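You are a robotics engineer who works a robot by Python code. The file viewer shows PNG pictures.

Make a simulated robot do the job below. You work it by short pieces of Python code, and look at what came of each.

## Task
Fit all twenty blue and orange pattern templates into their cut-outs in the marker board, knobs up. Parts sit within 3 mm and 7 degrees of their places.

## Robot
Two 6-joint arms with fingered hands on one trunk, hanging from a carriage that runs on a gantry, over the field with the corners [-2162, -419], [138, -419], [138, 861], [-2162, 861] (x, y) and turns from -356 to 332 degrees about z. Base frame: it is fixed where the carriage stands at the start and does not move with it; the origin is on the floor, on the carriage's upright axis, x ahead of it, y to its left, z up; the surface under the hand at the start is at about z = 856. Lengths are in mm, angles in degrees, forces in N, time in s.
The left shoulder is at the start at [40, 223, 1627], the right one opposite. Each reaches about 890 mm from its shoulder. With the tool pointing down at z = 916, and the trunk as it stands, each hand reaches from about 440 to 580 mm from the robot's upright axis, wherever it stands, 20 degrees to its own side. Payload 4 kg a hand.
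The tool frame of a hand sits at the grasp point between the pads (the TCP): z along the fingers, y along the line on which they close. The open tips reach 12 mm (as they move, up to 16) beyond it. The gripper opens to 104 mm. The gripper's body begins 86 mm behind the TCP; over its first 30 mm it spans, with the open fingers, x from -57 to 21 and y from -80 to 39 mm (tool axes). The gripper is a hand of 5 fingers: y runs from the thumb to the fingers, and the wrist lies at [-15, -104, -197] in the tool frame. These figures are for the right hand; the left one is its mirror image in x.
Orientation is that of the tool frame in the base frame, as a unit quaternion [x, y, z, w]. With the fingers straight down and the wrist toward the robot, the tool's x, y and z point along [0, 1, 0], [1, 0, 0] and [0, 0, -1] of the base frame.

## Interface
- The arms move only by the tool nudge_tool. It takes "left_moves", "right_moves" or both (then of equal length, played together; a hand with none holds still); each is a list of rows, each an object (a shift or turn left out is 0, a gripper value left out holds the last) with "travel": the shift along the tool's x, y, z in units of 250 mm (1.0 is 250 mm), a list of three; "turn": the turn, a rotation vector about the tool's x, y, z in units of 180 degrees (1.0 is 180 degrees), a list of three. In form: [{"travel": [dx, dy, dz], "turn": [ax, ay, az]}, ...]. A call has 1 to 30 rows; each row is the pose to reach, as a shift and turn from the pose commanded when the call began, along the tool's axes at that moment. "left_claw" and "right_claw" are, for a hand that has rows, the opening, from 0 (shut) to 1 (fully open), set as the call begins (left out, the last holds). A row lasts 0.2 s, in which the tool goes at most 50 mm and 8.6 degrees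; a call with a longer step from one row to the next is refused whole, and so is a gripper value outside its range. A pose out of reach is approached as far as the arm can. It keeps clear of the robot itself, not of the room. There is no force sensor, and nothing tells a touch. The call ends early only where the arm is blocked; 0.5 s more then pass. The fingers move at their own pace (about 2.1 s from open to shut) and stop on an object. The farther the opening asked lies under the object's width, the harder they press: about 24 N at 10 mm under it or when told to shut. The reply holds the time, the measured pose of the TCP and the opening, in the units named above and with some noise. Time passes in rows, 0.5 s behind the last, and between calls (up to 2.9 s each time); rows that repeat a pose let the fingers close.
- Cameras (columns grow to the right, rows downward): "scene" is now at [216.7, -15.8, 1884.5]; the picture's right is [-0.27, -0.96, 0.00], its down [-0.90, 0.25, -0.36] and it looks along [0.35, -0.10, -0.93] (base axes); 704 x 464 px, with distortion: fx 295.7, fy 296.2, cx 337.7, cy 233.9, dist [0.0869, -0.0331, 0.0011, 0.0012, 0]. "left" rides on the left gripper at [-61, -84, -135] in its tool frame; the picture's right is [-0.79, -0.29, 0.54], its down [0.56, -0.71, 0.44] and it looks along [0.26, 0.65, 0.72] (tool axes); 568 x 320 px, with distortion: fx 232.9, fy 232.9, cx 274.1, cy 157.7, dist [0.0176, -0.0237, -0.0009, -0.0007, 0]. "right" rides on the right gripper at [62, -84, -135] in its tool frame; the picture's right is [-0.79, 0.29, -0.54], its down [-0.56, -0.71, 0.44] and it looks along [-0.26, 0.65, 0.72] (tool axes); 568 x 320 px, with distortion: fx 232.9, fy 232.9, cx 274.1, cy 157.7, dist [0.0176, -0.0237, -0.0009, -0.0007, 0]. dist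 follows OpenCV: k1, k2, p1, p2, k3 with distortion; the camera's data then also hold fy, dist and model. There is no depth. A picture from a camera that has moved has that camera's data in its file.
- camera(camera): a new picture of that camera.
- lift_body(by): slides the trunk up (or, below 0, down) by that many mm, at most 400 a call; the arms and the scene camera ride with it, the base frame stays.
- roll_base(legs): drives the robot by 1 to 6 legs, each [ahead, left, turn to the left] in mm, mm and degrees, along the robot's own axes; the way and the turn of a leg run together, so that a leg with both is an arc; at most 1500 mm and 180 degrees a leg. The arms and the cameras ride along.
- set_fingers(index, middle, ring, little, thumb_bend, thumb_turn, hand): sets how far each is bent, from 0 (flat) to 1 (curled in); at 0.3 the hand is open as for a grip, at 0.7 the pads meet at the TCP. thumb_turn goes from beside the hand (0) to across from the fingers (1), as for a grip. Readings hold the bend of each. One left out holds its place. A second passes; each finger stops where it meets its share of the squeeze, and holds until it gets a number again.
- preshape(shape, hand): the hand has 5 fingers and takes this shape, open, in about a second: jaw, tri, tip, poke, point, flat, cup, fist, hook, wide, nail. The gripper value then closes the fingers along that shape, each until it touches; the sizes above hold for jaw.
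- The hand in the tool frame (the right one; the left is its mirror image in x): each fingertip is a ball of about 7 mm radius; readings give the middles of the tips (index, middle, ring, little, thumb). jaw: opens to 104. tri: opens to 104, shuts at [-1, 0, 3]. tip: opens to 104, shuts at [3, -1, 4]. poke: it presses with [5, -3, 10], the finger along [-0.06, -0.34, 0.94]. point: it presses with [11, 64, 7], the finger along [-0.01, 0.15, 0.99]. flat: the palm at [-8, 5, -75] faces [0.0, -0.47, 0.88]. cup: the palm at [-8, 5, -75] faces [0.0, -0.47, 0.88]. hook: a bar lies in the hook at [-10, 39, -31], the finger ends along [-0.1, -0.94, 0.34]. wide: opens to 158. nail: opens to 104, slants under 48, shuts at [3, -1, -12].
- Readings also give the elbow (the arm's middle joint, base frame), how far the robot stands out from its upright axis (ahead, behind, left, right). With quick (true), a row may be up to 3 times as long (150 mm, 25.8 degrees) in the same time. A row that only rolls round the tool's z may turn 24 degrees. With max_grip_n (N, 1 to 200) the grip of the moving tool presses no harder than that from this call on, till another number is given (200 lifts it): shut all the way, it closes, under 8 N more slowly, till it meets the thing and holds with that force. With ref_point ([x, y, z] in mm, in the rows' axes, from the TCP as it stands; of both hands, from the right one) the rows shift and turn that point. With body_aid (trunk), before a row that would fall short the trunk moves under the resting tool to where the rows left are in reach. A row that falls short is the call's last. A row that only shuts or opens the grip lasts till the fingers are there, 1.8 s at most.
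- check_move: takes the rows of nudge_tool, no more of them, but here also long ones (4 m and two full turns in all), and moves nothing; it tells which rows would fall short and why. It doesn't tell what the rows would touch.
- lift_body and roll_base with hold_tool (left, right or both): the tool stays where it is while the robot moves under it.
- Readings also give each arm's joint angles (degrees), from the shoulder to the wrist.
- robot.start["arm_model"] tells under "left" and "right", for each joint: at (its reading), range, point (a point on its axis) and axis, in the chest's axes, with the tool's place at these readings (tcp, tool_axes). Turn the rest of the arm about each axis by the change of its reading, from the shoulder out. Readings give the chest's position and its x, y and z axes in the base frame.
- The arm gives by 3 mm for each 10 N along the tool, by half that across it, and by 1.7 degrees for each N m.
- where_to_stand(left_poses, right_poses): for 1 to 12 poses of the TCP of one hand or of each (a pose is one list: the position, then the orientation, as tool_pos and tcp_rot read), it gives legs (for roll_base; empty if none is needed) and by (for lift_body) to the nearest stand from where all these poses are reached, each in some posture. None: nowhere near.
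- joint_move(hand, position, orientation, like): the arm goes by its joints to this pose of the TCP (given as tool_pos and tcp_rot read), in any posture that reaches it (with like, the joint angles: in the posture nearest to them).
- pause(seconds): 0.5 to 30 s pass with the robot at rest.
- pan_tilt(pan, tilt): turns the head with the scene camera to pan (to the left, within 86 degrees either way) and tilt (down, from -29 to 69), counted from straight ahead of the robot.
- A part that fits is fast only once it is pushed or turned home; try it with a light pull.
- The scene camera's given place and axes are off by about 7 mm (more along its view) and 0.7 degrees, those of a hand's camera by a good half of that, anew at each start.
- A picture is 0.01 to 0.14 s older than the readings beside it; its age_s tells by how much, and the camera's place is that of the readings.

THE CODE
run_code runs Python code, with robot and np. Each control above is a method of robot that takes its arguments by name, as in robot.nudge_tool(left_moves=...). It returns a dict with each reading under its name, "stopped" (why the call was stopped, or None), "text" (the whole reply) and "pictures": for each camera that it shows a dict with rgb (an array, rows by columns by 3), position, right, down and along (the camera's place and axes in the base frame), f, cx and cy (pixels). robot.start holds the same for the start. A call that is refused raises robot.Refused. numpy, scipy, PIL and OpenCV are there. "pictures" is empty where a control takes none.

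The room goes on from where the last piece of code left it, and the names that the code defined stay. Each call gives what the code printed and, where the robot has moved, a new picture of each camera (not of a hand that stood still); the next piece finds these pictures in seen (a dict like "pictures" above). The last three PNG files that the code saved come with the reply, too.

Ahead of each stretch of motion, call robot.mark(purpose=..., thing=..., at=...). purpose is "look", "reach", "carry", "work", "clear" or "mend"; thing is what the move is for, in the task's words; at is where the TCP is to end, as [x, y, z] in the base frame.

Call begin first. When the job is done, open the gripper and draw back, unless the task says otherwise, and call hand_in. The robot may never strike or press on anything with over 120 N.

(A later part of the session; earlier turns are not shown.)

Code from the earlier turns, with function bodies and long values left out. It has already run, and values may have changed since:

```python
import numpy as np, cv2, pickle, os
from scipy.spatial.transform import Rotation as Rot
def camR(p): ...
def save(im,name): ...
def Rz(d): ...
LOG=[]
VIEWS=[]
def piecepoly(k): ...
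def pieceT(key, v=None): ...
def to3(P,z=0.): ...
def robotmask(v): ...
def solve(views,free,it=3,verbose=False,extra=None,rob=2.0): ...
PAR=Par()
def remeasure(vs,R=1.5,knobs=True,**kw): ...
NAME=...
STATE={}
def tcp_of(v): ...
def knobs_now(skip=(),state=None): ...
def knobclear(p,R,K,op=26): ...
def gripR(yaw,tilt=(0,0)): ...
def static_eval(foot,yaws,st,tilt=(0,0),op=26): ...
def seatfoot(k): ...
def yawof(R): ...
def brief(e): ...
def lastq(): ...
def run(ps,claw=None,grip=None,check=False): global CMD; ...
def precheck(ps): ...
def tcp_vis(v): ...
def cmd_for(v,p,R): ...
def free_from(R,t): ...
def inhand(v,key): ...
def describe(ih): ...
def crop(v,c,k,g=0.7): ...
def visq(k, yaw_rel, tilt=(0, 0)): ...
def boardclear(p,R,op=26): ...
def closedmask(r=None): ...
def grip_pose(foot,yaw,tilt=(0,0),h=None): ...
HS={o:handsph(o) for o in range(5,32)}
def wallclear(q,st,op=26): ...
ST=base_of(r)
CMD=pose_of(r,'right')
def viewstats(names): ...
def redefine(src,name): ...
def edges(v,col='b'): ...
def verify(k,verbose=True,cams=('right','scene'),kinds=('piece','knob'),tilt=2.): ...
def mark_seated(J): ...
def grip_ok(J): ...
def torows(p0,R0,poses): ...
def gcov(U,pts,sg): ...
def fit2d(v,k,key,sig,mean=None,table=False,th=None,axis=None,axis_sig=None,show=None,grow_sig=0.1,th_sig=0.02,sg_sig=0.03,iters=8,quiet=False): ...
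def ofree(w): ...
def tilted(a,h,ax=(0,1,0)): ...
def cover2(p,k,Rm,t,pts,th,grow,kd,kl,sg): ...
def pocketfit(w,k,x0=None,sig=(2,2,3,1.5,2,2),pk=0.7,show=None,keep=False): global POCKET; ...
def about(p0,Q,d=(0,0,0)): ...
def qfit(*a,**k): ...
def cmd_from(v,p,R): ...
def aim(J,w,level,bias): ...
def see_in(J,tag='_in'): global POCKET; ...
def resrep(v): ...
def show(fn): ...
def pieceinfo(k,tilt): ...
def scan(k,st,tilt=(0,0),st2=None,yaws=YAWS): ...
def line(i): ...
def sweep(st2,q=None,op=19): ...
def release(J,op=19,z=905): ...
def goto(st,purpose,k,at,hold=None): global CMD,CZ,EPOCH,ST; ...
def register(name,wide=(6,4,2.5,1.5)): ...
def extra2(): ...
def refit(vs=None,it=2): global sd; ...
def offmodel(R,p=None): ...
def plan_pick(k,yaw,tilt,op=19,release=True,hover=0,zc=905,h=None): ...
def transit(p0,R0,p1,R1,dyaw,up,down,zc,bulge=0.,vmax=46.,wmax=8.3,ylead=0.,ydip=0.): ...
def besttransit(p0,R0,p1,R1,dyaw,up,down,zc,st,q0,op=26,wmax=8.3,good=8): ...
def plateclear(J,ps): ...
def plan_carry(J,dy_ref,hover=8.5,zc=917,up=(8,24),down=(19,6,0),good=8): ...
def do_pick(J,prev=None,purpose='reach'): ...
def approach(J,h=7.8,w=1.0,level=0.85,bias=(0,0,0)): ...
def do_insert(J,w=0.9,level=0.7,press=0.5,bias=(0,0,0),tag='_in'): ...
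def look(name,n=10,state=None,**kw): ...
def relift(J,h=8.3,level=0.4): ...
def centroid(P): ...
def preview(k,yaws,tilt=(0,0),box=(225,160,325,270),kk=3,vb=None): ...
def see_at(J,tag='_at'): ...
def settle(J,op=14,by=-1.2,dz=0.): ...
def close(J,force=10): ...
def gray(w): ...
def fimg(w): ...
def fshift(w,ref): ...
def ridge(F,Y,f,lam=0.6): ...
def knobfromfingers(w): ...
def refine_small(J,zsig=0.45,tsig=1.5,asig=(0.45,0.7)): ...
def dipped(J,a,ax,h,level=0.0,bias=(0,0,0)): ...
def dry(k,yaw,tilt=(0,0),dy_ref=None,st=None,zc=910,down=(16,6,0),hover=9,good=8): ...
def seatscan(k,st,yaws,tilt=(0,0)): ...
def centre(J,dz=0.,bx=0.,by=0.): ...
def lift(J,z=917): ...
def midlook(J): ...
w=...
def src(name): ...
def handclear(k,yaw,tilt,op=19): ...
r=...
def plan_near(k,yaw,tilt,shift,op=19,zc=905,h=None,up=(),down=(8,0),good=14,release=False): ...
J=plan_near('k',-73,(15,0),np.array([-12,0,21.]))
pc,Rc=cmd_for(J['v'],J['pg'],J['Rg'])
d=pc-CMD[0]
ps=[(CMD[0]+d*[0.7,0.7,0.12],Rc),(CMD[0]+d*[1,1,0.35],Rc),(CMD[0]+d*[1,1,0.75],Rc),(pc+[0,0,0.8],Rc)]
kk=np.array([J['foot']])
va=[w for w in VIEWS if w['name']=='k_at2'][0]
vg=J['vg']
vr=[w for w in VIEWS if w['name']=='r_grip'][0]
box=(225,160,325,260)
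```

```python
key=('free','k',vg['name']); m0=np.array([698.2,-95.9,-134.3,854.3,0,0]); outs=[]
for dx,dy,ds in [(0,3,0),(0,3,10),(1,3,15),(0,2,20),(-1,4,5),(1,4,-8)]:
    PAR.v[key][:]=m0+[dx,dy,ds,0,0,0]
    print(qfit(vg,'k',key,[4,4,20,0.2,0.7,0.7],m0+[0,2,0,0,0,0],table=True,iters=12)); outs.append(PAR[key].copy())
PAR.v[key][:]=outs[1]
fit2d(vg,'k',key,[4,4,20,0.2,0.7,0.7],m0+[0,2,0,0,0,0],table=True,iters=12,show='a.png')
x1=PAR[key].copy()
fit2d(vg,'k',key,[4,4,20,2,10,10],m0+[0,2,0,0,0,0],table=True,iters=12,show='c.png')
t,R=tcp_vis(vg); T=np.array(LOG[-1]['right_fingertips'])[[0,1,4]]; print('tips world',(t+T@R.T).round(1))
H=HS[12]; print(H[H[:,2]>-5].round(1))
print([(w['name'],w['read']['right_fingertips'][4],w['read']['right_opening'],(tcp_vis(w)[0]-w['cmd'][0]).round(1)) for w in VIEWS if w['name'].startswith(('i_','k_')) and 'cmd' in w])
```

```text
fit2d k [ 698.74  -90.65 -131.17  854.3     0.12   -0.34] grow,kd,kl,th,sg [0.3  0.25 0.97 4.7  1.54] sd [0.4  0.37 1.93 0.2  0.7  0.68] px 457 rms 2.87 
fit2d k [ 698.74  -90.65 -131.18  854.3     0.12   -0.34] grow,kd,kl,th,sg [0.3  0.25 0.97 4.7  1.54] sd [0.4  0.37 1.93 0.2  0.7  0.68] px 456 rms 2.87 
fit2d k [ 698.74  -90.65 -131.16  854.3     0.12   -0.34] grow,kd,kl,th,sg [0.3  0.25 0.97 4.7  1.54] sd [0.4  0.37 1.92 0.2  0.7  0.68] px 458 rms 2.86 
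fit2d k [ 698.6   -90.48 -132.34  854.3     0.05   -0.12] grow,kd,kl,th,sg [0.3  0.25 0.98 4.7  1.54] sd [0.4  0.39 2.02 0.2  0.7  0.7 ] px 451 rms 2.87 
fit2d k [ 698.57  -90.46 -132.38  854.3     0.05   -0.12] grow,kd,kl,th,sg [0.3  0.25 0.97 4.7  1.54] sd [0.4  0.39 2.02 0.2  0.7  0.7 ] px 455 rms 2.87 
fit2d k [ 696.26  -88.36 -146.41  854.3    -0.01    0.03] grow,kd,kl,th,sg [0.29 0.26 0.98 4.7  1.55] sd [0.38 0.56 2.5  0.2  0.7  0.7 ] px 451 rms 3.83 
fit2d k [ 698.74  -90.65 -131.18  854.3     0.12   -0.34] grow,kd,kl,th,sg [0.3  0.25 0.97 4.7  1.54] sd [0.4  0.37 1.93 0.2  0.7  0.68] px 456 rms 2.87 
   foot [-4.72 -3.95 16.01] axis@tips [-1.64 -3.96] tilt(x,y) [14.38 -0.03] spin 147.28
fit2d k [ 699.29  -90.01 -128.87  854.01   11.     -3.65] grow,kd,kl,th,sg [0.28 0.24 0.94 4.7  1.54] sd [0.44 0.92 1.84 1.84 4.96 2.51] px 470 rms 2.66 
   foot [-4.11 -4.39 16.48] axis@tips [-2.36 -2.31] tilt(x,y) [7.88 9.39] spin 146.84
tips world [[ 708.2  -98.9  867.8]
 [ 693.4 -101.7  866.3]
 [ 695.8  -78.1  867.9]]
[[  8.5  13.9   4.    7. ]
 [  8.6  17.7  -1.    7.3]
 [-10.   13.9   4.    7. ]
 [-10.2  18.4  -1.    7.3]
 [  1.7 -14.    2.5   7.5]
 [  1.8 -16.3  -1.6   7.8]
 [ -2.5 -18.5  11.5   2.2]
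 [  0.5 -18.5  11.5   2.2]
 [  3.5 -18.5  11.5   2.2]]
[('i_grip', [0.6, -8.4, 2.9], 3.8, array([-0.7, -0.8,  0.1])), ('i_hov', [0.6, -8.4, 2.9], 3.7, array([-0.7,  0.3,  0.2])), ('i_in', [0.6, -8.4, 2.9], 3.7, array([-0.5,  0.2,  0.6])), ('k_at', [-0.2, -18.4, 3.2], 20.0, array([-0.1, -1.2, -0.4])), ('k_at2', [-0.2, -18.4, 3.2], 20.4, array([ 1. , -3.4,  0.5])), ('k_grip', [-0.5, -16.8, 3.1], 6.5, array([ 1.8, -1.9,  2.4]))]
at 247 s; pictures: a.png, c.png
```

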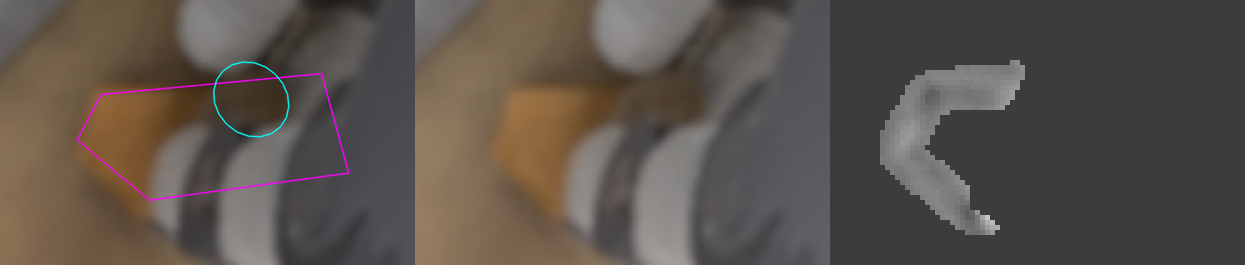

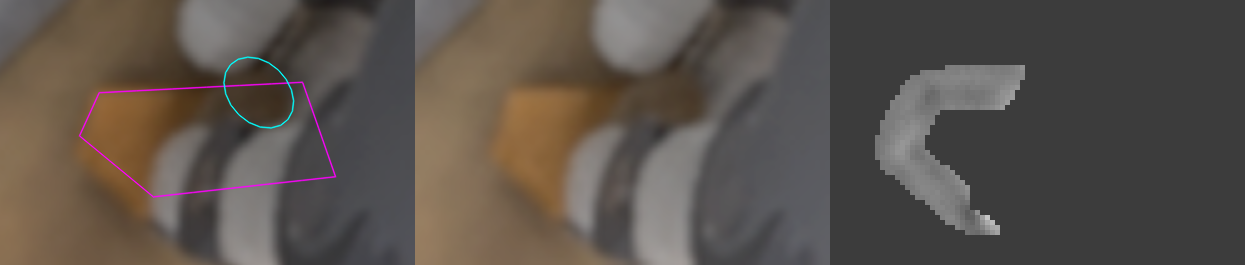

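```python
r=robot.camera(camera='right'); print(r['t'],r['right_fingertips'],r['right_bend'],r['right_opening'],r['right_tool_pos'])
w=dict(vg); w['rgb']=r['pictures']['right']['rgb']
save(np.hstack([crop(vg,box,7,0.5),crop(w,box,7,0.5)]),'a.png')
for x in VIEWS:
    if x['name'].endswith(('_grip','_hov')) and 'cmd' in x:
        T=x['read']['right_fingertips']; print(x['name'],T[0],T[1],T[4],x['read']['right_opening'],x['read']['right_bend'],(tcp_vis(x)[0]-x['cmd'][0]).round(1))
```

```text
Traceback (most recent call last):
  File "code202", line 1, in <module>
    r=robot.camera(camera='right'); print(r['t'],r['right_fingertips'],r['right_bend'],r['right_opening'],r['right_tool_pos'])
                                          ~^^^^^
KeyError: 't'
at 247 s; pictures: none, as the robot has not moved
```

```python
print(r.keys()); print(r['text'][:600]); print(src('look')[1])
w=dict(vg); w['rgb']=r['pictures']['right']['rgb']
save(np.hstack([crop(vg,box,7,0.5),crop(w,box,7,0.5)]),'a.png')
for x in VIEWS:
    if x['name'].endswith(('_grip','_hov')) and 'cmd' in x:
        T=x['read']['right_fingertips']; print(x['name'],T[0],T[1],T[4],x['read']['right_opening'],x['read']['right_bend'],(tcp_vis(x)[0]-x['cmd'][0]).round(1))
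```

```text
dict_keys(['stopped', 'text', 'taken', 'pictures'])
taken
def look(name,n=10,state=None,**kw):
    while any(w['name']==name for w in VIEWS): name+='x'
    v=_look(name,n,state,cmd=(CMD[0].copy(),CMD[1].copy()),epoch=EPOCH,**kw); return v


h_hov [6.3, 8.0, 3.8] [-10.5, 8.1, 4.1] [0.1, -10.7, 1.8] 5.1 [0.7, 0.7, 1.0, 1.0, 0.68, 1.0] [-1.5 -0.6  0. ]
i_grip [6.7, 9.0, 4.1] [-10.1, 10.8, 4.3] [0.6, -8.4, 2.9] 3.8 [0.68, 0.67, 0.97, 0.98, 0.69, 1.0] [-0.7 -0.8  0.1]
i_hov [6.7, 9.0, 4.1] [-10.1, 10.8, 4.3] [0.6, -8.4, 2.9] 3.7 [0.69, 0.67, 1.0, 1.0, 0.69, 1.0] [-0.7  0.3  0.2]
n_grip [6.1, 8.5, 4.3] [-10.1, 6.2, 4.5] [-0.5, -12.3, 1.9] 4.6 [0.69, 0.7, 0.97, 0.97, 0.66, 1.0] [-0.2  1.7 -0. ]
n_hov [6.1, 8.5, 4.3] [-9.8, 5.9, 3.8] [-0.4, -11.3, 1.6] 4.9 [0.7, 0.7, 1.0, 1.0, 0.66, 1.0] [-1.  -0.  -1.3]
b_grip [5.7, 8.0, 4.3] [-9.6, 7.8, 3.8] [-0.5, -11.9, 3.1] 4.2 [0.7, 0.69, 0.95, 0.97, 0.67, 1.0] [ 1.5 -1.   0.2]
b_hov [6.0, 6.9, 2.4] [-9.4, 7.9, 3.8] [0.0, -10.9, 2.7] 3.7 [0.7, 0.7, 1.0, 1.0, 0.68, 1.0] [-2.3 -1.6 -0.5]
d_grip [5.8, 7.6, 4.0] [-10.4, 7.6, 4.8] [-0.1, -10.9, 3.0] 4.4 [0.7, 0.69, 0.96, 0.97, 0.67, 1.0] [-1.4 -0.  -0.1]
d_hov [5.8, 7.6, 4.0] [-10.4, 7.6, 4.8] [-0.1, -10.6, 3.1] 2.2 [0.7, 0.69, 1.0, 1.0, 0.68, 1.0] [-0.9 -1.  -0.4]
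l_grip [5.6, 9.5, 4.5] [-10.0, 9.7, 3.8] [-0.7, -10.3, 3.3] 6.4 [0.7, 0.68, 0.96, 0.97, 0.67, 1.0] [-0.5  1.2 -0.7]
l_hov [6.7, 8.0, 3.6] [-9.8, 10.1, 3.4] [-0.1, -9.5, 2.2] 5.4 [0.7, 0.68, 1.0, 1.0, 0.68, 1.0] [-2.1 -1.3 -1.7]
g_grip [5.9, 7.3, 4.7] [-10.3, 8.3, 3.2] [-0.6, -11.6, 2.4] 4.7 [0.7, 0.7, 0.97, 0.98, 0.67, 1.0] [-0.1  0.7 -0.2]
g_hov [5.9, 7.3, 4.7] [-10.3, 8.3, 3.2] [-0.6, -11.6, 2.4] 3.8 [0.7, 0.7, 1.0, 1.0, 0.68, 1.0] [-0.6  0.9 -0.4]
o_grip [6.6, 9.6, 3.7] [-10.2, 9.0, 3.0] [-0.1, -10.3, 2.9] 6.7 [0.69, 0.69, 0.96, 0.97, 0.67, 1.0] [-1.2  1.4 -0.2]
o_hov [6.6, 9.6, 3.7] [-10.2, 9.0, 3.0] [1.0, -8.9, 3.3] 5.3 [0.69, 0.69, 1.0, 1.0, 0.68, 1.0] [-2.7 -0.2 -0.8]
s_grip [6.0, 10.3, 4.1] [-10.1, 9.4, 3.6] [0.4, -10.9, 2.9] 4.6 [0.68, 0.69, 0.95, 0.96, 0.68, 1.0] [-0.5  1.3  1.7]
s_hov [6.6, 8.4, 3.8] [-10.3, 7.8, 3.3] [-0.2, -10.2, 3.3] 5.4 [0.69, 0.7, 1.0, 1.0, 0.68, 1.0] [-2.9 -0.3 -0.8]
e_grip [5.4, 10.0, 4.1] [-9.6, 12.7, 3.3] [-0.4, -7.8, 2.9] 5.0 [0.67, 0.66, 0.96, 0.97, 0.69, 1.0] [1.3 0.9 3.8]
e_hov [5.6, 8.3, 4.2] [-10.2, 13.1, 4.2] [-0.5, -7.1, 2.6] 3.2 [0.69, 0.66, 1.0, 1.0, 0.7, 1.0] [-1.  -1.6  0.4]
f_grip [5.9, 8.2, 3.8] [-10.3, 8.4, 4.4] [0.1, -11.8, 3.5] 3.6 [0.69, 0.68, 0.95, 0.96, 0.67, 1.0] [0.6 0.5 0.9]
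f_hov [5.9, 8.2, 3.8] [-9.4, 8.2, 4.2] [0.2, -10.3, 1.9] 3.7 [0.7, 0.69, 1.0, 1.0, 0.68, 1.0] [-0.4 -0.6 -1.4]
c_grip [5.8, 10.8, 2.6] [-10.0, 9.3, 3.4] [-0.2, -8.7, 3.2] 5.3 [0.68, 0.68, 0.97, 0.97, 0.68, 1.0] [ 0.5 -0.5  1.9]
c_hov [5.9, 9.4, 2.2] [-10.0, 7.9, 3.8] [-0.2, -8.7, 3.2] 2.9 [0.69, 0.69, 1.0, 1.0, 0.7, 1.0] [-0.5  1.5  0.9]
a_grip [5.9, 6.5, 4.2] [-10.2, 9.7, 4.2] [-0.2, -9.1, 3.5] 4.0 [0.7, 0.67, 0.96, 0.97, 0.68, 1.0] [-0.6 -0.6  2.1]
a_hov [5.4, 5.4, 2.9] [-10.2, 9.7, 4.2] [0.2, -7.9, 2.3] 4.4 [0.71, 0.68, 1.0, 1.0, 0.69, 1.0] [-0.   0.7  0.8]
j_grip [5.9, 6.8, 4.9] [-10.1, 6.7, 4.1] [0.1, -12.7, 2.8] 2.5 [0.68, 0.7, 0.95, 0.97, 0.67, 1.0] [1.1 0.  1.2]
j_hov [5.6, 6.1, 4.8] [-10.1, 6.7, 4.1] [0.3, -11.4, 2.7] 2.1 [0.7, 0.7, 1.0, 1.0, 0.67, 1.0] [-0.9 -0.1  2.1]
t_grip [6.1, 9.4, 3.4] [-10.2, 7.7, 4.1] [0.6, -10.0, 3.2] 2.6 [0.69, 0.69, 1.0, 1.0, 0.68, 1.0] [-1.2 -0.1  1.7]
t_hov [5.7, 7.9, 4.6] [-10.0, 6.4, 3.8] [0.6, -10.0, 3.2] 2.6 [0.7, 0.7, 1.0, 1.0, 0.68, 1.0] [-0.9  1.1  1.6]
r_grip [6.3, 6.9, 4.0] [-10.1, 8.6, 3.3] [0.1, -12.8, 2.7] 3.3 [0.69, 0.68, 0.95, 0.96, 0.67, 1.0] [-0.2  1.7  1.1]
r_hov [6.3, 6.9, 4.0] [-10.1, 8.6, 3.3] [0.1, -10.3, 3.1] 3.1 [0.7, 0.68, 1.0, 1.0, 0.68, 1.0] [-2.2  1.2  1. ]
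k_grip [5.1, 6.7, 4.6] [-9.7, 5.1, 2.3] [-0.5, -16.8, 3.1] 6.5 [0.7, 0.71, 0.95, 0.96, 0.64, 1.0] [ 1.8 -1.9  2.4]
at 247 s; pictures: a.png
```

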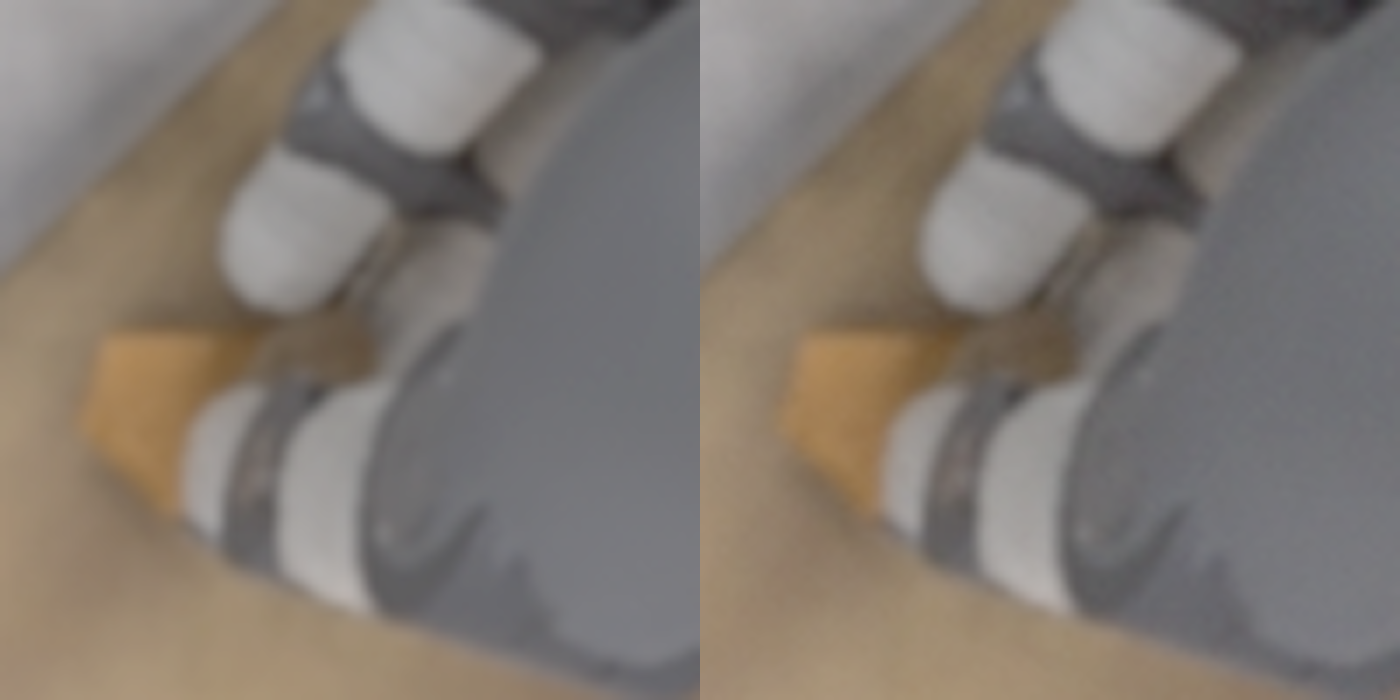

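```python
res=[]
for a in (-30,-20,-10,0,10):
  for dy in (2,5):
    rv=np.radians(a)*np.array([0.707,0.707,0]); Rm=Rot.from_rotvec(rv).as_matrix()@Rz(-134.3)
    PAR.v[key][:]=free_from(Rm,np.array([698.4,-95.9+dy,854.3+abs(a)*0.14]))
    s=qfit(vg,'k',key,[5,5,25,3,25,25],m0+[0,3,0,1,0,0],table=True,iters=14); print(a,dy,s); res.append((float(s.split('rms')[1]),PAR[key].copy()))
res.sort(key=lambda a:a[0]); PAR.v[key][:]=res[0][1]
fit2d(vg,'k',key,[5,5,25,3,25,25],m0+[0,3,0,1,0,0],table=True,iters=8,show='a.png')
Rm,f=pieceT(key); P=to3(piecepoly('k')); print(((P-[0,0,4.7])@Rm.T+f).round(1))
```

```text
-30 2 fit2d k [ 695.84  -82.06 -178.24  852.02  -49.33  -17.45] grow,kd,kl,th,sg [0.26 0.36 0.85 4.7  1.56] sd [0.51 1.42 2.76 2.72 5.92 5.61] px 438 rms 3.10 
-30 5 fit2d k [ 698.46  -88.66 -132.4   856.49  -23.48  -12.94] grow,kd,kl,th,sg [0.32 0.24 0.85 4.7  1.55] sd [0.53 1.29 2.22 2.71 5.04 2.75] px 434 rms 3.26 
-20 2 fit2d k [ 696.9   -90.34 -145.22  855.71   14.82  -16.74] grow,kd,kl,th,sg [0.28 0.24 0.85 4.7  1.55] sd [ 0.82  2.07  4.36  2.83 15.48  4.4 ] px 365 rms 3.48 
-20 5 fit2d k [ 698.76  -89.51 -130.56  855.12   -4.81   -8.  ] grow,kd,kl,th,sg [0.28 0.24 0.87 4.7  1.54] sd [0.51 1.25 2.01 2.62 8.08 3.32] px 458 rms 2.79 
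-10 2 fit2d k [ 698.3   -92.41 -138.83  855.83  -26.49  -12.3 ] grow,kd,kl,th,sg [0.29 0.25 0.85 4.7  1.55] sd [0.95 1.91 4.79 2.85 4.92 2.9 ] px 381 rms 3.35 
-10 5 fit2d k [ 699.25  -89.19 -128.4   855.35   14.78   -3.11] grow,kd,kl,th,sg [0.29 0.26 0.95 4.7  1.54] sd [0.48 1.26 1.83 2.64 4.54 2.5 ] px 469 rms 2.96 
0 2 fit2d k [ 699.43  -89.55 -127.38  855.49   15.42   -1.22] grow,kd,kl,th,sg [0.29 0.26 1.03 4.7  1.54] sd [0.55 1.34 2.07 2.71 4.7  3.01] px 399 rms 2.99 
0 5 fit2d k [ 699.26  -89.18 -128.38  855.36   14.91   -3.11] grow,kd,kl,th,sg [0.29 0.26 0.93 4.7  1.54] sd [0.48 1.26 1.83 2.65 4.51 2.5 ] px 474 rms 2.87 
10 2 fit2d k [ 699.43  -89.49 -127.17  855.58   16.08   -0.95] grow,kd,kl,th,sg [0.29 0.26 1.03 4.7  1.54] sd [0.54 1.33 2.02 2.68 4.83 2.95] px 417 rms 3.09 
10 5 fit2d k [ 699.26  -89.32 -128.56  855.18   14.03   -3.08] grow,kd,kl,th,sg [0.28 0.26 0.97 4.7  1.54] sd [0.48 1.26 1.83 2.63 4.76 2.52] px 451 rms 2.71 
fit2d k [ 699.26  -89.18 -128.38  855.35   14.9    -3.12] grow,kd,kl,th,sg [0.29 0.26 0.93 4.7  1.54] sd [0.48 1.26 1.84 2.64 4.5  2.5 ] px 477 rms 2.93 
   foot [-3.57 -5.2  15.23] axis@tips [-2.13 -2.53] tilt(x,y) [ 7.08 13.26] spin 147.18
[[ 717.1  -79.7  854. ]
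 [ 714.8  -72.2  855.9]
 [ 701.1  -72.9  854.9]
 [ 681.   -97.4  847.3]
 [ 694.1 -107.6  845.3]]
at 247 s; pictures: a.png
```

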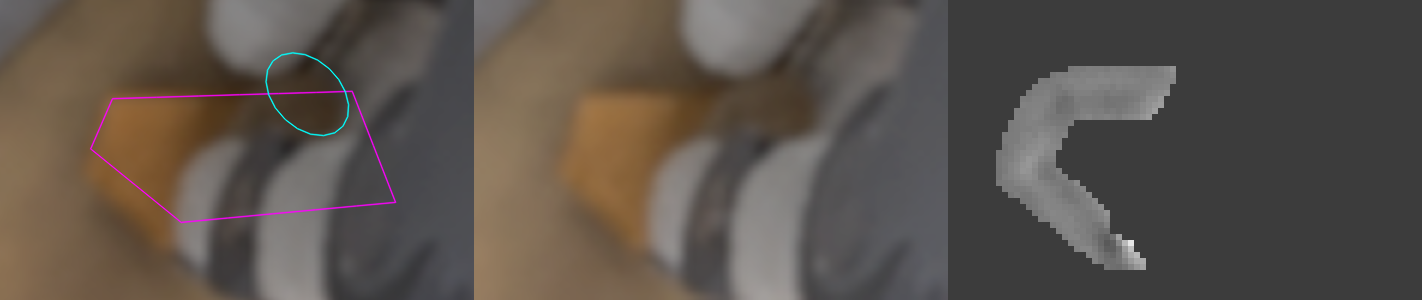

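```python
print([ (l['right_tool_pos']) for l in LOG[-3:]])
robot.mark(purpose='carry',thing=NAME['k']+' template',at=[float(x) for x in (seatfoot('k')+[0,0,14]).round()])
p,R=CMD
r=run([(p+[0,0,2.5],R),(p+[-1,0,5],R),(p+[-5,0,8],R)]); print(r['right_fingertips'],r['right_opening'],r['right_bend'])
v=look('k_lift',state=J['st']); v['mask']=closedmask(v['read'])
save(np.hstack([crop(vg,box,7,0.5),crop(v,box,7,0.5)]),'a.png')
```

```text
[[700.5, -96.2, 871.1], [700.4, -94.5, 869.3], [700.2, -94.3, 869.1]]
[[6.4, 5.2, 2.4], [-9.3, 5.3, 2.4], [-26.6, -6.5, -63.4], [-41.6, -8.9, -68.5], [-0.8, -12.8, 2.6]] 5.6 [0.71, 0.71, 1.0, 1.0, 0.65, 1.0]
k_lift t 248.4 tcp [694.51 -93.32 876.3 ] yaw -73.14 err [ 0.99 -0.89 -0.29] [-0.11 -0.02 -0.35] read-cam [ 0.8  0.3 -1. ] open 5.6 cz 1489.8
at 248 s; pictures: scene, right, a.png
```

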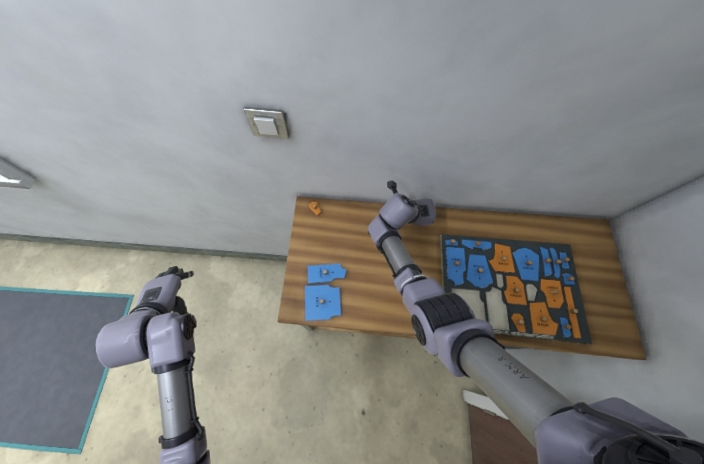

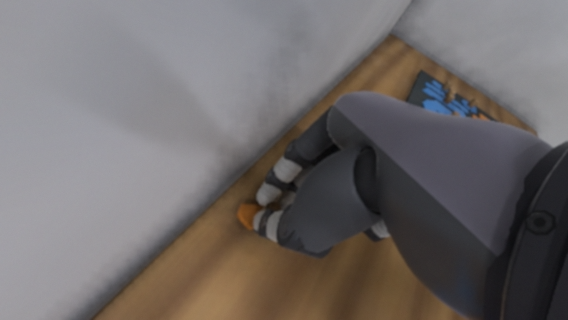

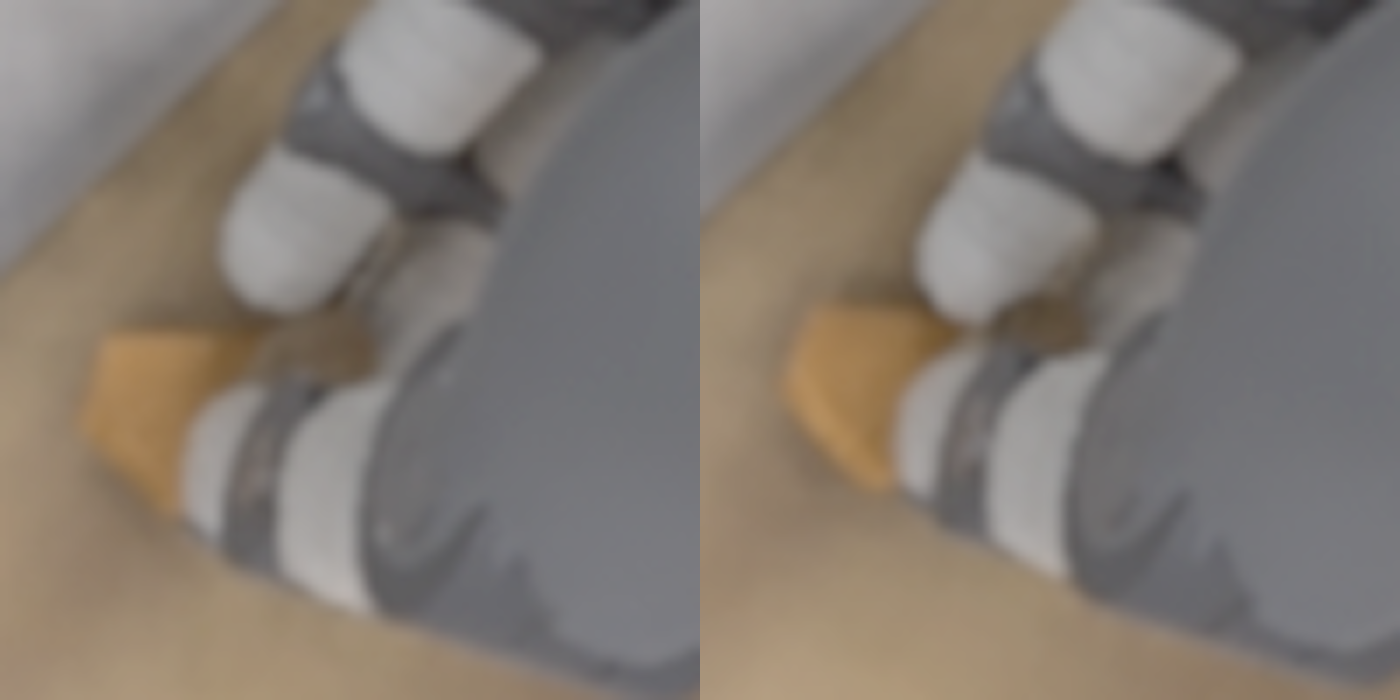

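```python
vl=v; vk=('view',vl['name'],'right'); PAR.v[vk][3:]=PAR[('view',vg['name'],'right')][3:]
key=('free','k',vl['name']); t,R=tcp_vis(vl); res=[]
for rx,ry,sp in [(0,0,-131),(15,-3,-128),(25,-10,-128),(20,10,-130),(10,-15,-130),(30,0,-125)]:
    Rm=Rot.from_rotvec(np.radians([rx,ry,0])).as_matrix()@Rz(sp); f=t+R@np.array([-2.3,-2.3,3.])-Rm[:,2]*12.5
    m=free_from(Rm,f); PAR.add(key,m,[5,5,25,2,25,25]); vl['state']['k']=key; PAR.v[key][:]=m
    s=qfit(vl,'k',key,[5,5,25,2.0,25,25],m,table=True,iters=12,axis=np.array([-2.3,-2.0]),axis_sig=1.0); print(s); print('    ',describe(inhand(vl,key))); res.append((float(s.split('rms')[1]),PAR[key].copy(),m))
res.sort(key=lambda a:a[0]); PAR.v[key][:]=res[0][1]
fit2d(vl,'k',key,[5,5,25,2,25,25],res[0][2],table=True,iters=8,axis=np.array([-2.3,-2.0]),axis_sig=1.0,show='a.png')
print([(y,visq('k',y)) for y in range(-180,180,15)])
ys=np.arange(-180,180,15.); print(dict(zip(ys,seatscan('k',ST,ys).round())))
print({y:round(knobclear(*grip_pose(seatfoot('k'),y),knobs_now(('k',)),19)) for y in range(-180,180,15)})
```

```text
fit2d k [ 693.59  -90.37 -135.75  860.39    5.97   -5.32] grow,kd,kl,th,sg [0.29 0.27 0.96 4.7  1.54] sd [0.37 0.9  1.69 1.59 5.63 2.34] px 486 rms 3.70 
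     foot [-4.07 -3.17 15.75] axis@tips [-2.42 -2.33] tilt(x,y) [8.   4.06] spin 152.80
fit2d k [ 693.72  -89.77 -134.8   861.28   10.37   -5.69] grow,kd,kl,th,sg [0.29 0.27 0.99 4.7  1.54] sd [0.38 0.85 1.73 1.45 5.11 2.27] px 484 rms 3.50 
     foot [-3.56 -3.71 14.96] axis@tips [-2.34 -2.13] tilt(x,y) [6.28 8.14] spin 152.55
fit2d k [ 693.89  -89.21 -133.98  861.9    13.42   -6.62] grow,kd,kl,th,sg [0.28 0.27 1.01 4.7  1.54] sd [0.39 0.79 1.72 1.33 4.48 2.24] px 483 rms 3.45 
     foot [-3.09 -4.2  14.45] axis@tips [-2.26 -2.21] tilt(x,y) [ 4.43 10.76] spin 152.34
fit2d k [ 691.9   -83.93 -135.61  860.04   32.77   -0.62] grow,kd,kl,th,sg [0.27 0.22 0.69 4.7  1.55] sd [0.46 0.72 2.08 1.08 3.45 2.25] px 527 rms 2.51 
     foot [-3.93 -9.82 16.16] axis@tips [-3.15 -2.53] tilt(x,y) [ 3.13 30.89] spin 158.95
fit2d k [ 693.83  -89.67 -134.38  861.33   11.14   -6.26] grow,kd,kl,th,sg [0.28 0.27 1.   4.7  1.54] sd [0.38 0.84 1.72 1.41 4.9  2.25] px 496 rms 3.65 
     foot [-3.41 -3.77 14.95] axis@tips [-2.35 -2.09] tilt(x,y) [5.5 8.7] spin 152.29
fit2d k [ 692.45  -84.33 -136.97  859.83   29.09   -5.05] grow,kd,kl,th,sg [0.29 0.23 0.75 4.7  1.55] sd [0.43 0.7  1.99 1.16 3.55 2.23] px 549 rms 2.34 
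     foot [-3.59 -9.28 16.47] axis@tips [-3.46 -3.2 ] tilt(x,y) [ 0.53 26.02] spin 159.28
fit2d k [ 693.02  -84.82 -139.93  859.08   23.24  -10.89] grow,kd,kl,th,sg [0.31 0.21 0.7  4.7  1.56] sd [0.41 0.65 1.9  1.22 3.2  2.09] px 581 rms 2.52 
   foot [-3.38 -8.64 17.29] axis@tips [-4.07 -4.14] tilt(x,y) [-2.79 18.68] spin 160.59
[(-180, (0.87, 3)), (-165, (0.74, 7)), (-150, (0.7, 9)), (-135, (0.65, 10)), (-120, (0.71, 9)), (-105, (0.76, 8)), (-90, (0.76, 7)), (-75, (0.77, 7)), (-60, (0.88, 5)), (-45, (0.86, 5)), (-30, (1.3, 2)), (-15, (0.83, 3)), (0, (0.83, 3)), (15, (0.82, 4)), (30, (0.81, 5)), (45, (0.77, 7)), (60, (0.76, 8)), (75, (0.8, 6)), (90, (0.86, 4)), (105, (0.87, 5)), (120, (0.94, 5)), (135, (1.16, 3)), (150, (1.18, 2)), (165, (1.57, 1))]
{np.float64(-180.0): np.float64(-99.0), np.float64(-165.0): np.float64(-0.0), np.float64(-150.0): np.float64(3.0), np.float64(-135.0): np.float64(6.0), np.float64(-120.0): np.float64(11.0), np.float64(-105.0): np.float64(18.0), np.float64(-90.0): np.float64(26.0), np.float64(-75.0): np.float64(30.0), np.float64(-60.0): np.float64(30.0), np.float64(-45.0): np.float64(30.0), np.float64(-30.0): np.float64(30.0), np.float64(-15.0): np.float64(23.0), np.float64(0.0): np.float64(16.0), np.float64(15.0): np.float64(12.0), np.float64(30.0): np.float64(6.0), np.float64(45.0): np.float64(10.0), np.float64(60.0): np.float64(21.0), np.float64(75.0): np.float64(24.0), np.float64(90.0): np.float64(20.0), np.float64(105.0): np.float64(15.0), np.float64(120.0): np.float64(11.0), np.float64(135.0): np.float64(7.0), np.float64(150.0): np.float64(-99.0), np.float64(165.0): np.float64(-99.0)}
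{-180: 14, -165: 9, -150: 7, -135: 8, -120: 7, -105: 6, -90: 10, -75: 16, -60: 22, -45: 26, -30: 25, -15: 26, 0: 24, 15: 22, 30: 17, 45: 12, 60: 10, 75: 11, 90: 15, 105: 20, 120: 25, 135: 30, 150: 24, 165: 19}
at 248 s; pictures: a.png
```

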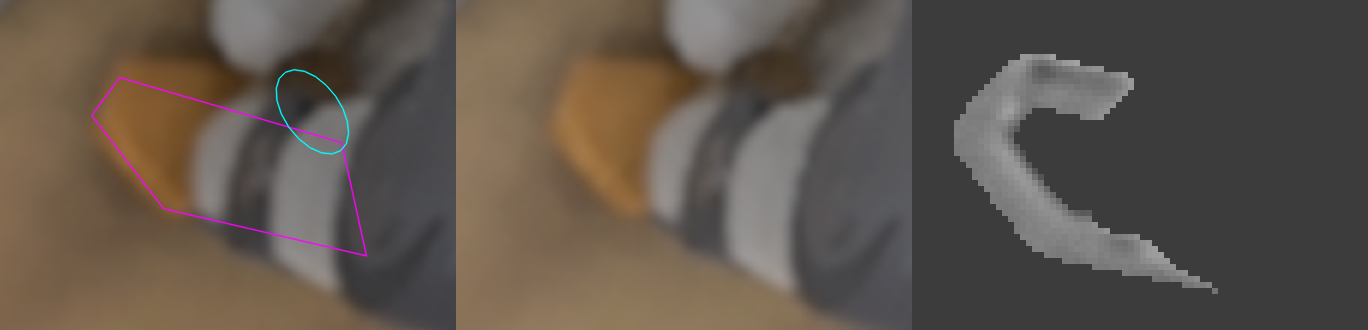

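```python
Rt=gripR(-38,(0,0)); pt=np.array([640,-132,873.0])
for rms,x,m in res:
    PAR.v[key][:]=x; f,Rm=inhand(vl,key); P=(to3(piecepoly('k'))-[0,0,4.7])@Rm.T+f; print(rms,'lowest corner tool z %.1f'%P[:,2].max(),f.round(1))
PAR.v[key][:]=res[-1][1]
print('board',boardclear(pt,Rt,28),'wall',static_eval(pt-[0,0,14],[-38.],ST,(0,0),op=28)[:2], 'off',offmodel(Rt,pt))
ps,e=besttransit(*CMD,pt-offmodel(Rt,pt),Rt,35,[],[8,3,0],886,ST,lastq(),op=11,good=12); print(brief(e)); print([ (p.round(0).tolist(),round(yawof(R))) for p,R in ps],wallclear(e['Q'],ST,11).round())
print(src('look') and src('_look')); print([n for n in VIEWS[-1].keys()]); print(STATE['k'],PAR.prior[STATE['k']]); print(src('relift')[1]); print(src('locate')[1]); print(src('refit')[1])
```

```text
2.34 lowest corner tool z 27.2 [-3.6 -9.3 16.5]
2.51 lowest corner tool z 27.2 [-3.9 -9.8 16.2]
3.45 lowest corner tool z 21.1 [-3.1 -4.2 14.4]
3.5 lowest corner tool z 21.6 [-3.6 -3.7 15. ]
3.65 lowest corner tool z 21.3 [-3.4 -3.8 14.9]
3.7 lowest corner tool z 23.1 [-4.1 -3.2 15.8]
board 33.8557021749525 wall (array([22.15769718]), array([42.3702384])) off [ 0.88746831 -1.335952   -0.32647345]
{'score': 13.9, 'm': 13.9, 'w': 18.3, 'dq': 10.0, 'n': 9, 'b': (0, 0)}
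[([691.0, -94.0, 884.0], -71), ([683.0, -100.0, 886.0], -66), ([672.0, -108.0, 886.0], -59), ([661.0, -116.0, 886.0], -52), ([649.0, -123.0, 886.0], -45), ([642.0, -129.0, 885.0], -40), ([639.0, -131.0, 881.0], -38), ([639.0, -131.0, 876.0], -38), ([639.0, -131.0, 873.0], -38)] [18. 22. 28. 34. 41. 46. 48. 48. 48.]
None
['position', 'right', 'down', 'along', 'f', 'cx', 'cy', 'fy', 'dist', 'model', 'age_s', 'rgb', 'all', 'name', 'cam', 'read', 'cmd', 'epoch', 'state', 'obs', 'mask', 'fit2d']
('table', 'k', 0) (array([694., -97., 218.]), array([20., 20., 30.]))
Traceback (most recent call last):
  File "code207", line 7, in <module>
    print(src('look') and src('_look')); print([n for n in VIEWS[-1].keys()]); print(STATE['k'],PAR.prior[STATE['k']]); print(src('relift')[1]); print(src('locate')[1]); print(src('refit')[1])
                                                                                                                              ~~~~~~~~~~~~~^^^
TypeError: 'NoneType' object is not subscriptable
at 248 s; pictures: none, as the robot has not moved
```

```python
pt=np.array([640,-132,872.0])
ps,e=besttransit(*CMD,pt-offmodel(Rt,pt),Rt,35,[],[9,4,0],886,ST,lastq(),op=11,good=12); precheck(ps)
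robot.mark(purpose='mend',thing=NAME['k']+' template',at=[float(x) for x in pt])
r=run(ps); print(r['right_fingertips'],r['right_opening'])
v1=look('k_down',state=J['st']); v1['mask']=closedmask(v1['read'])
save(np.hstack([crop(vl,box,7,0.5),crop(v1,box,7,0.6)]),'a.png')
```

```text
[[6.4, 5.2, 2.4], [-9.3, 5.3, 2.4], [-26.5, -4.2, -66.3], [-43.1, -7.0, -71.8], [-0.3, -13.4, 1.8]] 6.4
k_down t 250.7 tcp [ 638.81 -130.07  869.9 ] yaw -38.03 err [-0.31  0.59 -2.42] [ 0.36 -0.01 -0.03] read-cam [ 0.4 -2.5  0.6] open 6.4 cz 1489.8
at 251 s; pictures: scene, right, a.png
```

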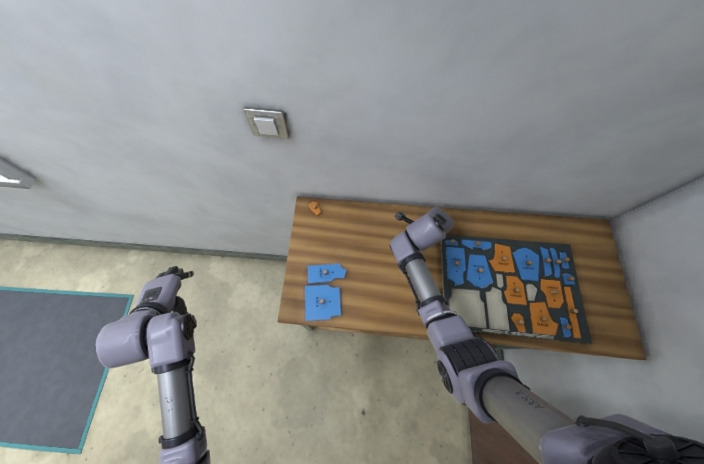

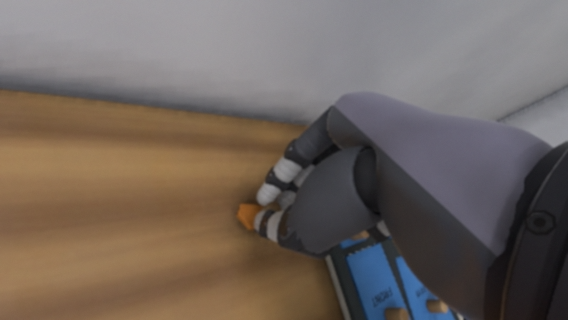

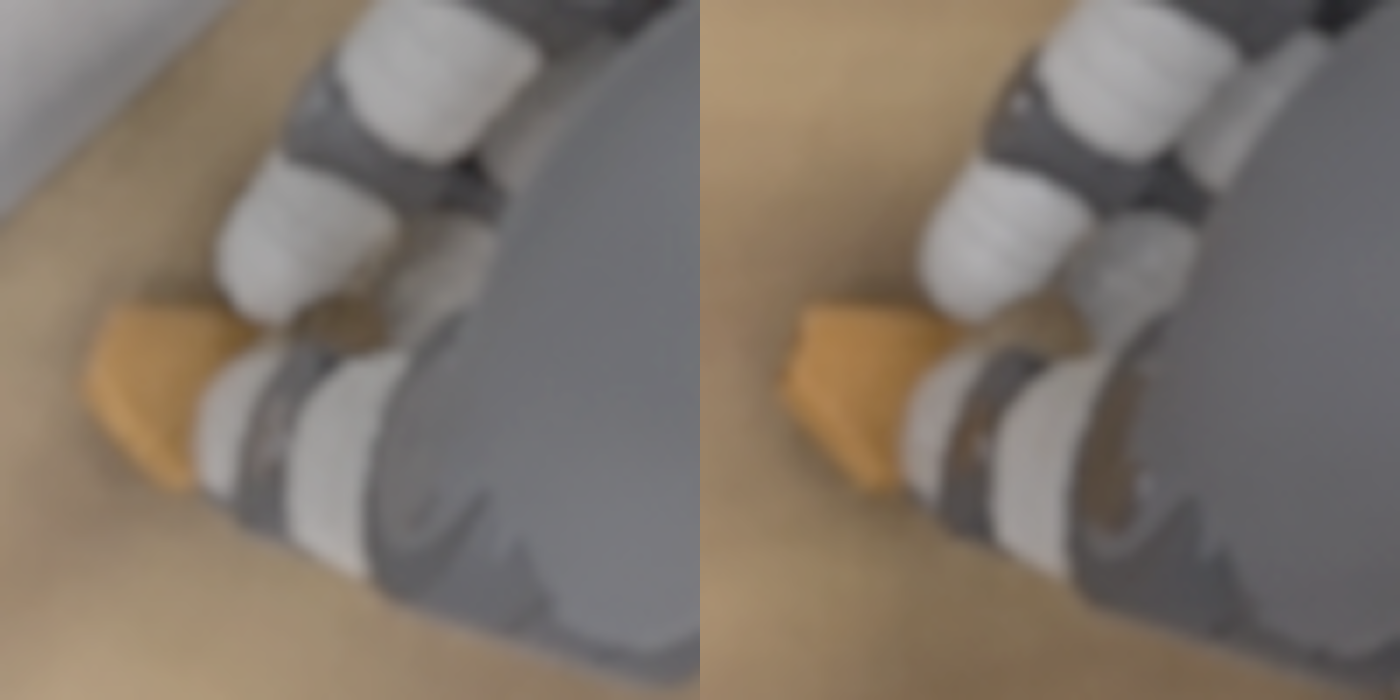

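```python
vk=('view',v1['name'],'right'); PAR.v[vk][3:]=camR(v1).T@(CMD[0]+offmodel(CMD[1],CMD[0])-tcp_of(v1)[0]); 
remeasure([v1],3.0); print(sum(len(S['X']) for S in v1['obs']))
s_=solve([v1],lambda kk:kk==vk,3,rob=2.); remeasure([v1],1.5); s_=solve([v1],lambda kk:kk==vk,3,rob=2.); t,R=tcp_vis(v1); print('tcp',t.round(2),s_[vk].round(3))
key=('free','k',v1['name']); res=[]
for rx,ry,sp in [(0,0,0),(8,0,0),(15,0,3),(0,8,0),(8,8,0),(20,5,5),(-8,0,0)]:
    Rm=R@Rot.from_rotvec(np.radians([rx,ry,0])).as_matrix()@R.T@Rz(-97+sp); f=t+R@np.array([-2.3,-2.6,3.])-Rm[:,2]*12
    m=free_from(Rm,f); PAR.add(key,m,[5,5,25,2,25,25]); v1['state']['k']=key; PAR.v[key][:]=m
    s=qfit(v1,'k',key,[5,5,25,1.5,25,25],m,table=True,iters=12,axis=np.array([-2.3,-2.6]),axis_sig=0.8); print(s); Rm,f=pieceT(key); print('    ',describe(inhand(v1,key)),'low %.1f'%((to3(piecepoly('k'))-[0,0,4.7])@Rm.T+f)[:,2].min()); res.append((float(s.split('rms')[1]),PAR[key].copy(),m))
res.sort(key=lambda a:a[0]); PAR.v[key][:]=res[0][1]
fit2d(v1,'k',key,[5,5,25,1.5,25,25],res[0][2],table=True,iters=8,axis=np.array([-2.3,-2.6]),axis_sig=0.8,show='a.png')
print(knobfromfingers(v1))
```

```text
Traceback (most recent call last):
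  File "code209", line 2, in <module>
    remeasure([v1],3.0); print(sum(len(S['X']) for S in v1['obs']))
                               ~~~^^^^^^^^^^^^^^^^^^^^^^^^^^^^^^^^
  File "code209", line 2, in <genexpr>
    remeasure([v1],3.0); print(sum(len(S['X']) for S in v1['obs']))
                                       ~^^^^^
KeyError: 'X'
at 251 s; pictures: none, as the robot has not moved
```

```python
s_=solve([v1],lambda kk:kk==vk,3,rob=2.); remeasure([v1],1.5); s_=solve([v1],lambda kk:kk==vk,3,rob=2.); t,R=tcp_vis(v1); print('tcp',t.round(2),s_[vk].round(3))
key=('free','k',v1['name']); res=[]
for rx,ry,sp in [(0,0,0),(8,0,0),(15,0,3),(0,8,0),(8,8,0),(20,5,5),(-8,0,0)]:
    Rm=R@Rot.from_rotvec(np.radians([rx,ry,0])).as_matrix()@R.T@Rz(-97+sp); f=t+R@np.array([-2.3,-2.6,3.])-Rm[:,2]*12
    m=free_from(Rm,f); PAR.add(key,m,[5,5,25,2,25,25]); v1['state']['k']=key; PAR.v[key][:]=m
    s=qfit(v1,'k',key,[5,5,25,1.5,25,25],m,table=True,iters=12,axis=np.array([-2.3,-2.6]),axis_sig=0.8); print(s); Rm,f=pieceT(key); print('    ',describe(inhand(v1,key)),'low %.1f'%((to3(piecepoly('k'))-[0,0,4.7])@Rm.T+f)[:,2].min()); res.append((float(s.split('rms')[1]),PAR[key].copy(),m))
res.sort(key=lambda a:a[0]); PAR.v[key][:]=res[0][1]
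fit2d(v1,'k',key,[5,5,25,1.5,25,25],res[0][2],table=True,iters=8,axis=np.array([-2.3,-2.6]),axis_sig=0.8,show='a.png')
print(knobfromfingers(v1))
```

```text
tcp [ 639.26 -131.81  871.5 ] [0.001 0.001 0.001 0.253 0.261 0.367]
fit2d k [ 634.02 -130.42  -95.7   857.78   12.13    9.24] grow,kd,kl,th,sg [0.29 0.23 0.95 4.7  1.54] sd [0.36 1.01 2.4  0.86 5.23 2.5 ] px 487 rms 3.23 
     foot [-2.18 -4.94 13.73] axis@tips [-2.82 -2.41] tilt(x,y) [-3.63 14.58] spin 148.74 low 848.0
fit2d k [ 634.01 -130.22  -95.47  857.86   13.      9.58] grow,kd,kl,th,sg [0.29 0.23 0.94 4.7  1.54] sd [0.36 1.01 2.42 0.84 5.13 2.45] px 490 rms 3.16 
     foot [-2.02 -5.07 13.64] axis@tips [-2.74 -2.41] tilt(x,y) [-4.1  15.38] spin 148.63 low 847.8
fit2d k [ 633.95 -130.24  -95.54  857.93   12.94    9.09] grow,kd,kl,th,sg [0.29 0.24 0.99 4.7  1.54] sd [0.36 0.99 2.34 0.84 5.04 2.47] px 491 rms 3.36 
     foot [-2.07 -5.11 13.57] axis@tips [-2.83 -2.54] tilt(x,y) [-4.36 14.96] spin 148.65 low 847.9
fit2d k [ 634.04 -130.41  -95.72  857.82   11.95    9.33] grow,kd,kl,th,sg [0.29 0.24 0.96 4.7  1.54] sd [0.36 0.99 2.34 0.86 5.1  2.47] px 489 rms 3.36 
     foot [-2.16 -4.93 13.69] axis@tips [-2.76 -2.42] tilt(x,y) [-3.44 14.54] spin 148.75 low 848.1
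fit2d k [ 634.02 -130.08  -95.26  857.91   13.6     9.62] grow,kd,kl,th,sg [0.29 0.23 0.94 4.7  1.54] sd [0.36 1.01 2.41 0.84 5.04 2.41] px 490 rms 3.16 
     foot [-1.91 -5.16 13.59] axis@tips [-2.71 -2.44] tilt(x,y) [-4.55 15.78] spin 148.49 low 847.6
fit2d k [ 633.97 -129.98  -95.22  858.1    13.74    9.67] grow,kd,kl,th,sg [0.29 0.23 0.96 4.7  1.54] sd [0.36 0.98 2.35 0.83 4.93 2.4 ] px 486 rms 3.35 
     foot [-1.86 -5.25 13.41] axis@tips [-2.65 -2.56] tilt(x,y) [-4.62 15.9 ] spin 148.48 low 847.8
fit2d k [ 634.03 -130.55  -95.8   857.77   11.42    9.08] grow,kd,kl,th,sg [0.29 0.23 0.96 4.7  1.54] sd [0.36 1.01 2.4  0.87 5.33 2.56] px 490 rms 3.35 
     foot [-2.27 -4.85 13.74] axis@tips [-2.83 -2.42] tilt(x,y) [-3.18 14.02] spin 148.76 low 848.3
fit2d k [ 634.01 -130.22  -95.46  857.85   13.03    9.44] grow,kd,kl,th,sg [0.29 0.23 0.94 4.7  1.54] sd [0.36 1.01 2.43 0.85 5.17 2.47] px 490 rms 3.16 
   foot [-2.03 -5.07 13.65] axis@tips [-2.77 -2.43] tilt(x,y) [-4.21 15.29] spin 148.61
[-1.97200029 -3.5260099 ]
at 251 s; pictures: a.png
```

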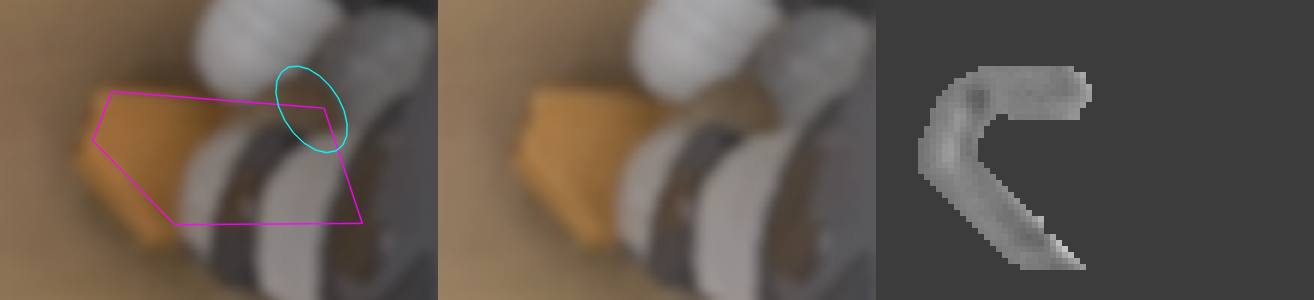

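```python
r=run([CMD],claw=22/104.); print(r['right_fingertips'],r['right_opening'])
v2=look('k_free',state=J['st']); v2['mask']=closedmask()|robotmask(v2)
vk2=('view',v2['name'],'right'); PAR.v[vk2][:]=PAR[vk]
remeasure([v2],2.5); s_=solve([v2],lambda kk:kk==vk2,3,rob=2.); remeasure([v2],1.5); s_=solve([v2],lambda kk:kk==vk2,3,rob=2.); t,R=tcp_vis(v2); print('tcp',t.round(2),s_[vk2].round(3))
key=('free','k',v2['name']); res=[]
for dx,dy,sp in [(0,0,0),(2,-2,0),(-2,2,0),(0,0,8),(0,0,-8)]:
    m=np.array([635.+dx,-131.5+dy,-96+sp,854.3,0,0]); PAR.add(key,m,[5,5,25,0.3,.1,.1]); v2['state']['k']=key; PAR.v[key][:]=m
    s=qfit(v2,'k',key,[5,5,25,0.3,.1,.1],m,table=True,iters=12); print(s); res.append((float(s.split('rms')[1]),PAR[key].copy(),m))
res.sort(key=lambda a:a[0]); PAR.v[key][:]=res[0][1]
fit2d(v2,'k',key,[5,5,25,0.3,.1,.1],res[0][2],table=True,iters=8,show='a.png')
```

```text
[[6.9, 18.1, 3.6], [-9.6, 18.0, 4.0], [-26.2, -7.9, -56.4], [-41.8, -9.7, -62.9], [0.8, -19.9, 3.9]] 19.3
k_free t 252.2 tcp [ 639.01 -129.83  869.97] yaw -38.05 err [-0.1   0.83 -2.36] [ 0.39 -0.03 -0.05] read-cam [ 0.4 -2.6  0.6] open 19.3 cz 1489.8
tcp [ 639.52 -131.56  871.64] [0.001 0.001 0.001 0.256 0.273 0.37 ]
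fit2d k [ 635.03 -130.73  -94.46  854.28   -0.      0.  ] grow,kd,kl,th,sg [0.24 0.25 0.74 4.7  1.54] sd [0.32 0.31 1.37 0.3  0.1  0.1 ] px 457 rms 1.96 
fit2d k [ 634.98 -130.75  -94.63  854.28   -0.      0.  ] grow,kd,kl,th,sg [0.24 0.24 0.75 4.7  1.54] sd [0.31 0.3  1.35 0.3  0.1  0.1 ] px 446 rms 2.02 
fit2d k [ 635.05 -130.67  -94.41  854.28   -0.      0.  ] grow,kd,kl,th,sg [0.24 0.24 0.72 4.7  1.54] sd [0.32 0.31 1.38 0.3  0.1  0.1 ] px 475 rms 1.99 
fit2d k [ 635.04 -130.73  -94.43  854.28   -0.      0.  ] grow,kd,kl,th,sg [0.24 0.24 0.73 4.7  1.54] sd [0.32 0.31 1.37 0.3  0.1  0.1 ] px 462 rms 1.96 
fit2d k [ 634.98 -130.74  -94.66  854.28   -0.      0.  ] grow,kd,kl,th,sg [0.24 0.24 0.75 4.7  1.54] sd [0.31 0.3  1.36 0.3  0.1  0.1 ] px 466 rms 2.05 
fit2d k [ 635.03 -130.73  -94.46  854.28   -0.      0.  ] grow,kd,kl,th,sg [0.24 0.24 0.73 4.7  1.54] sd [0.32 0.31 1.37 0.3  0.1  0.1 ] px 459 rms 1.96 
   foot [-2.18 -4.01 17.36] axis@tips [-2.13 -4.04] tilt(x,y) [ 0.24 -0.15] spin 146.46
at 252 s; pictures: scene, right, a.png
```

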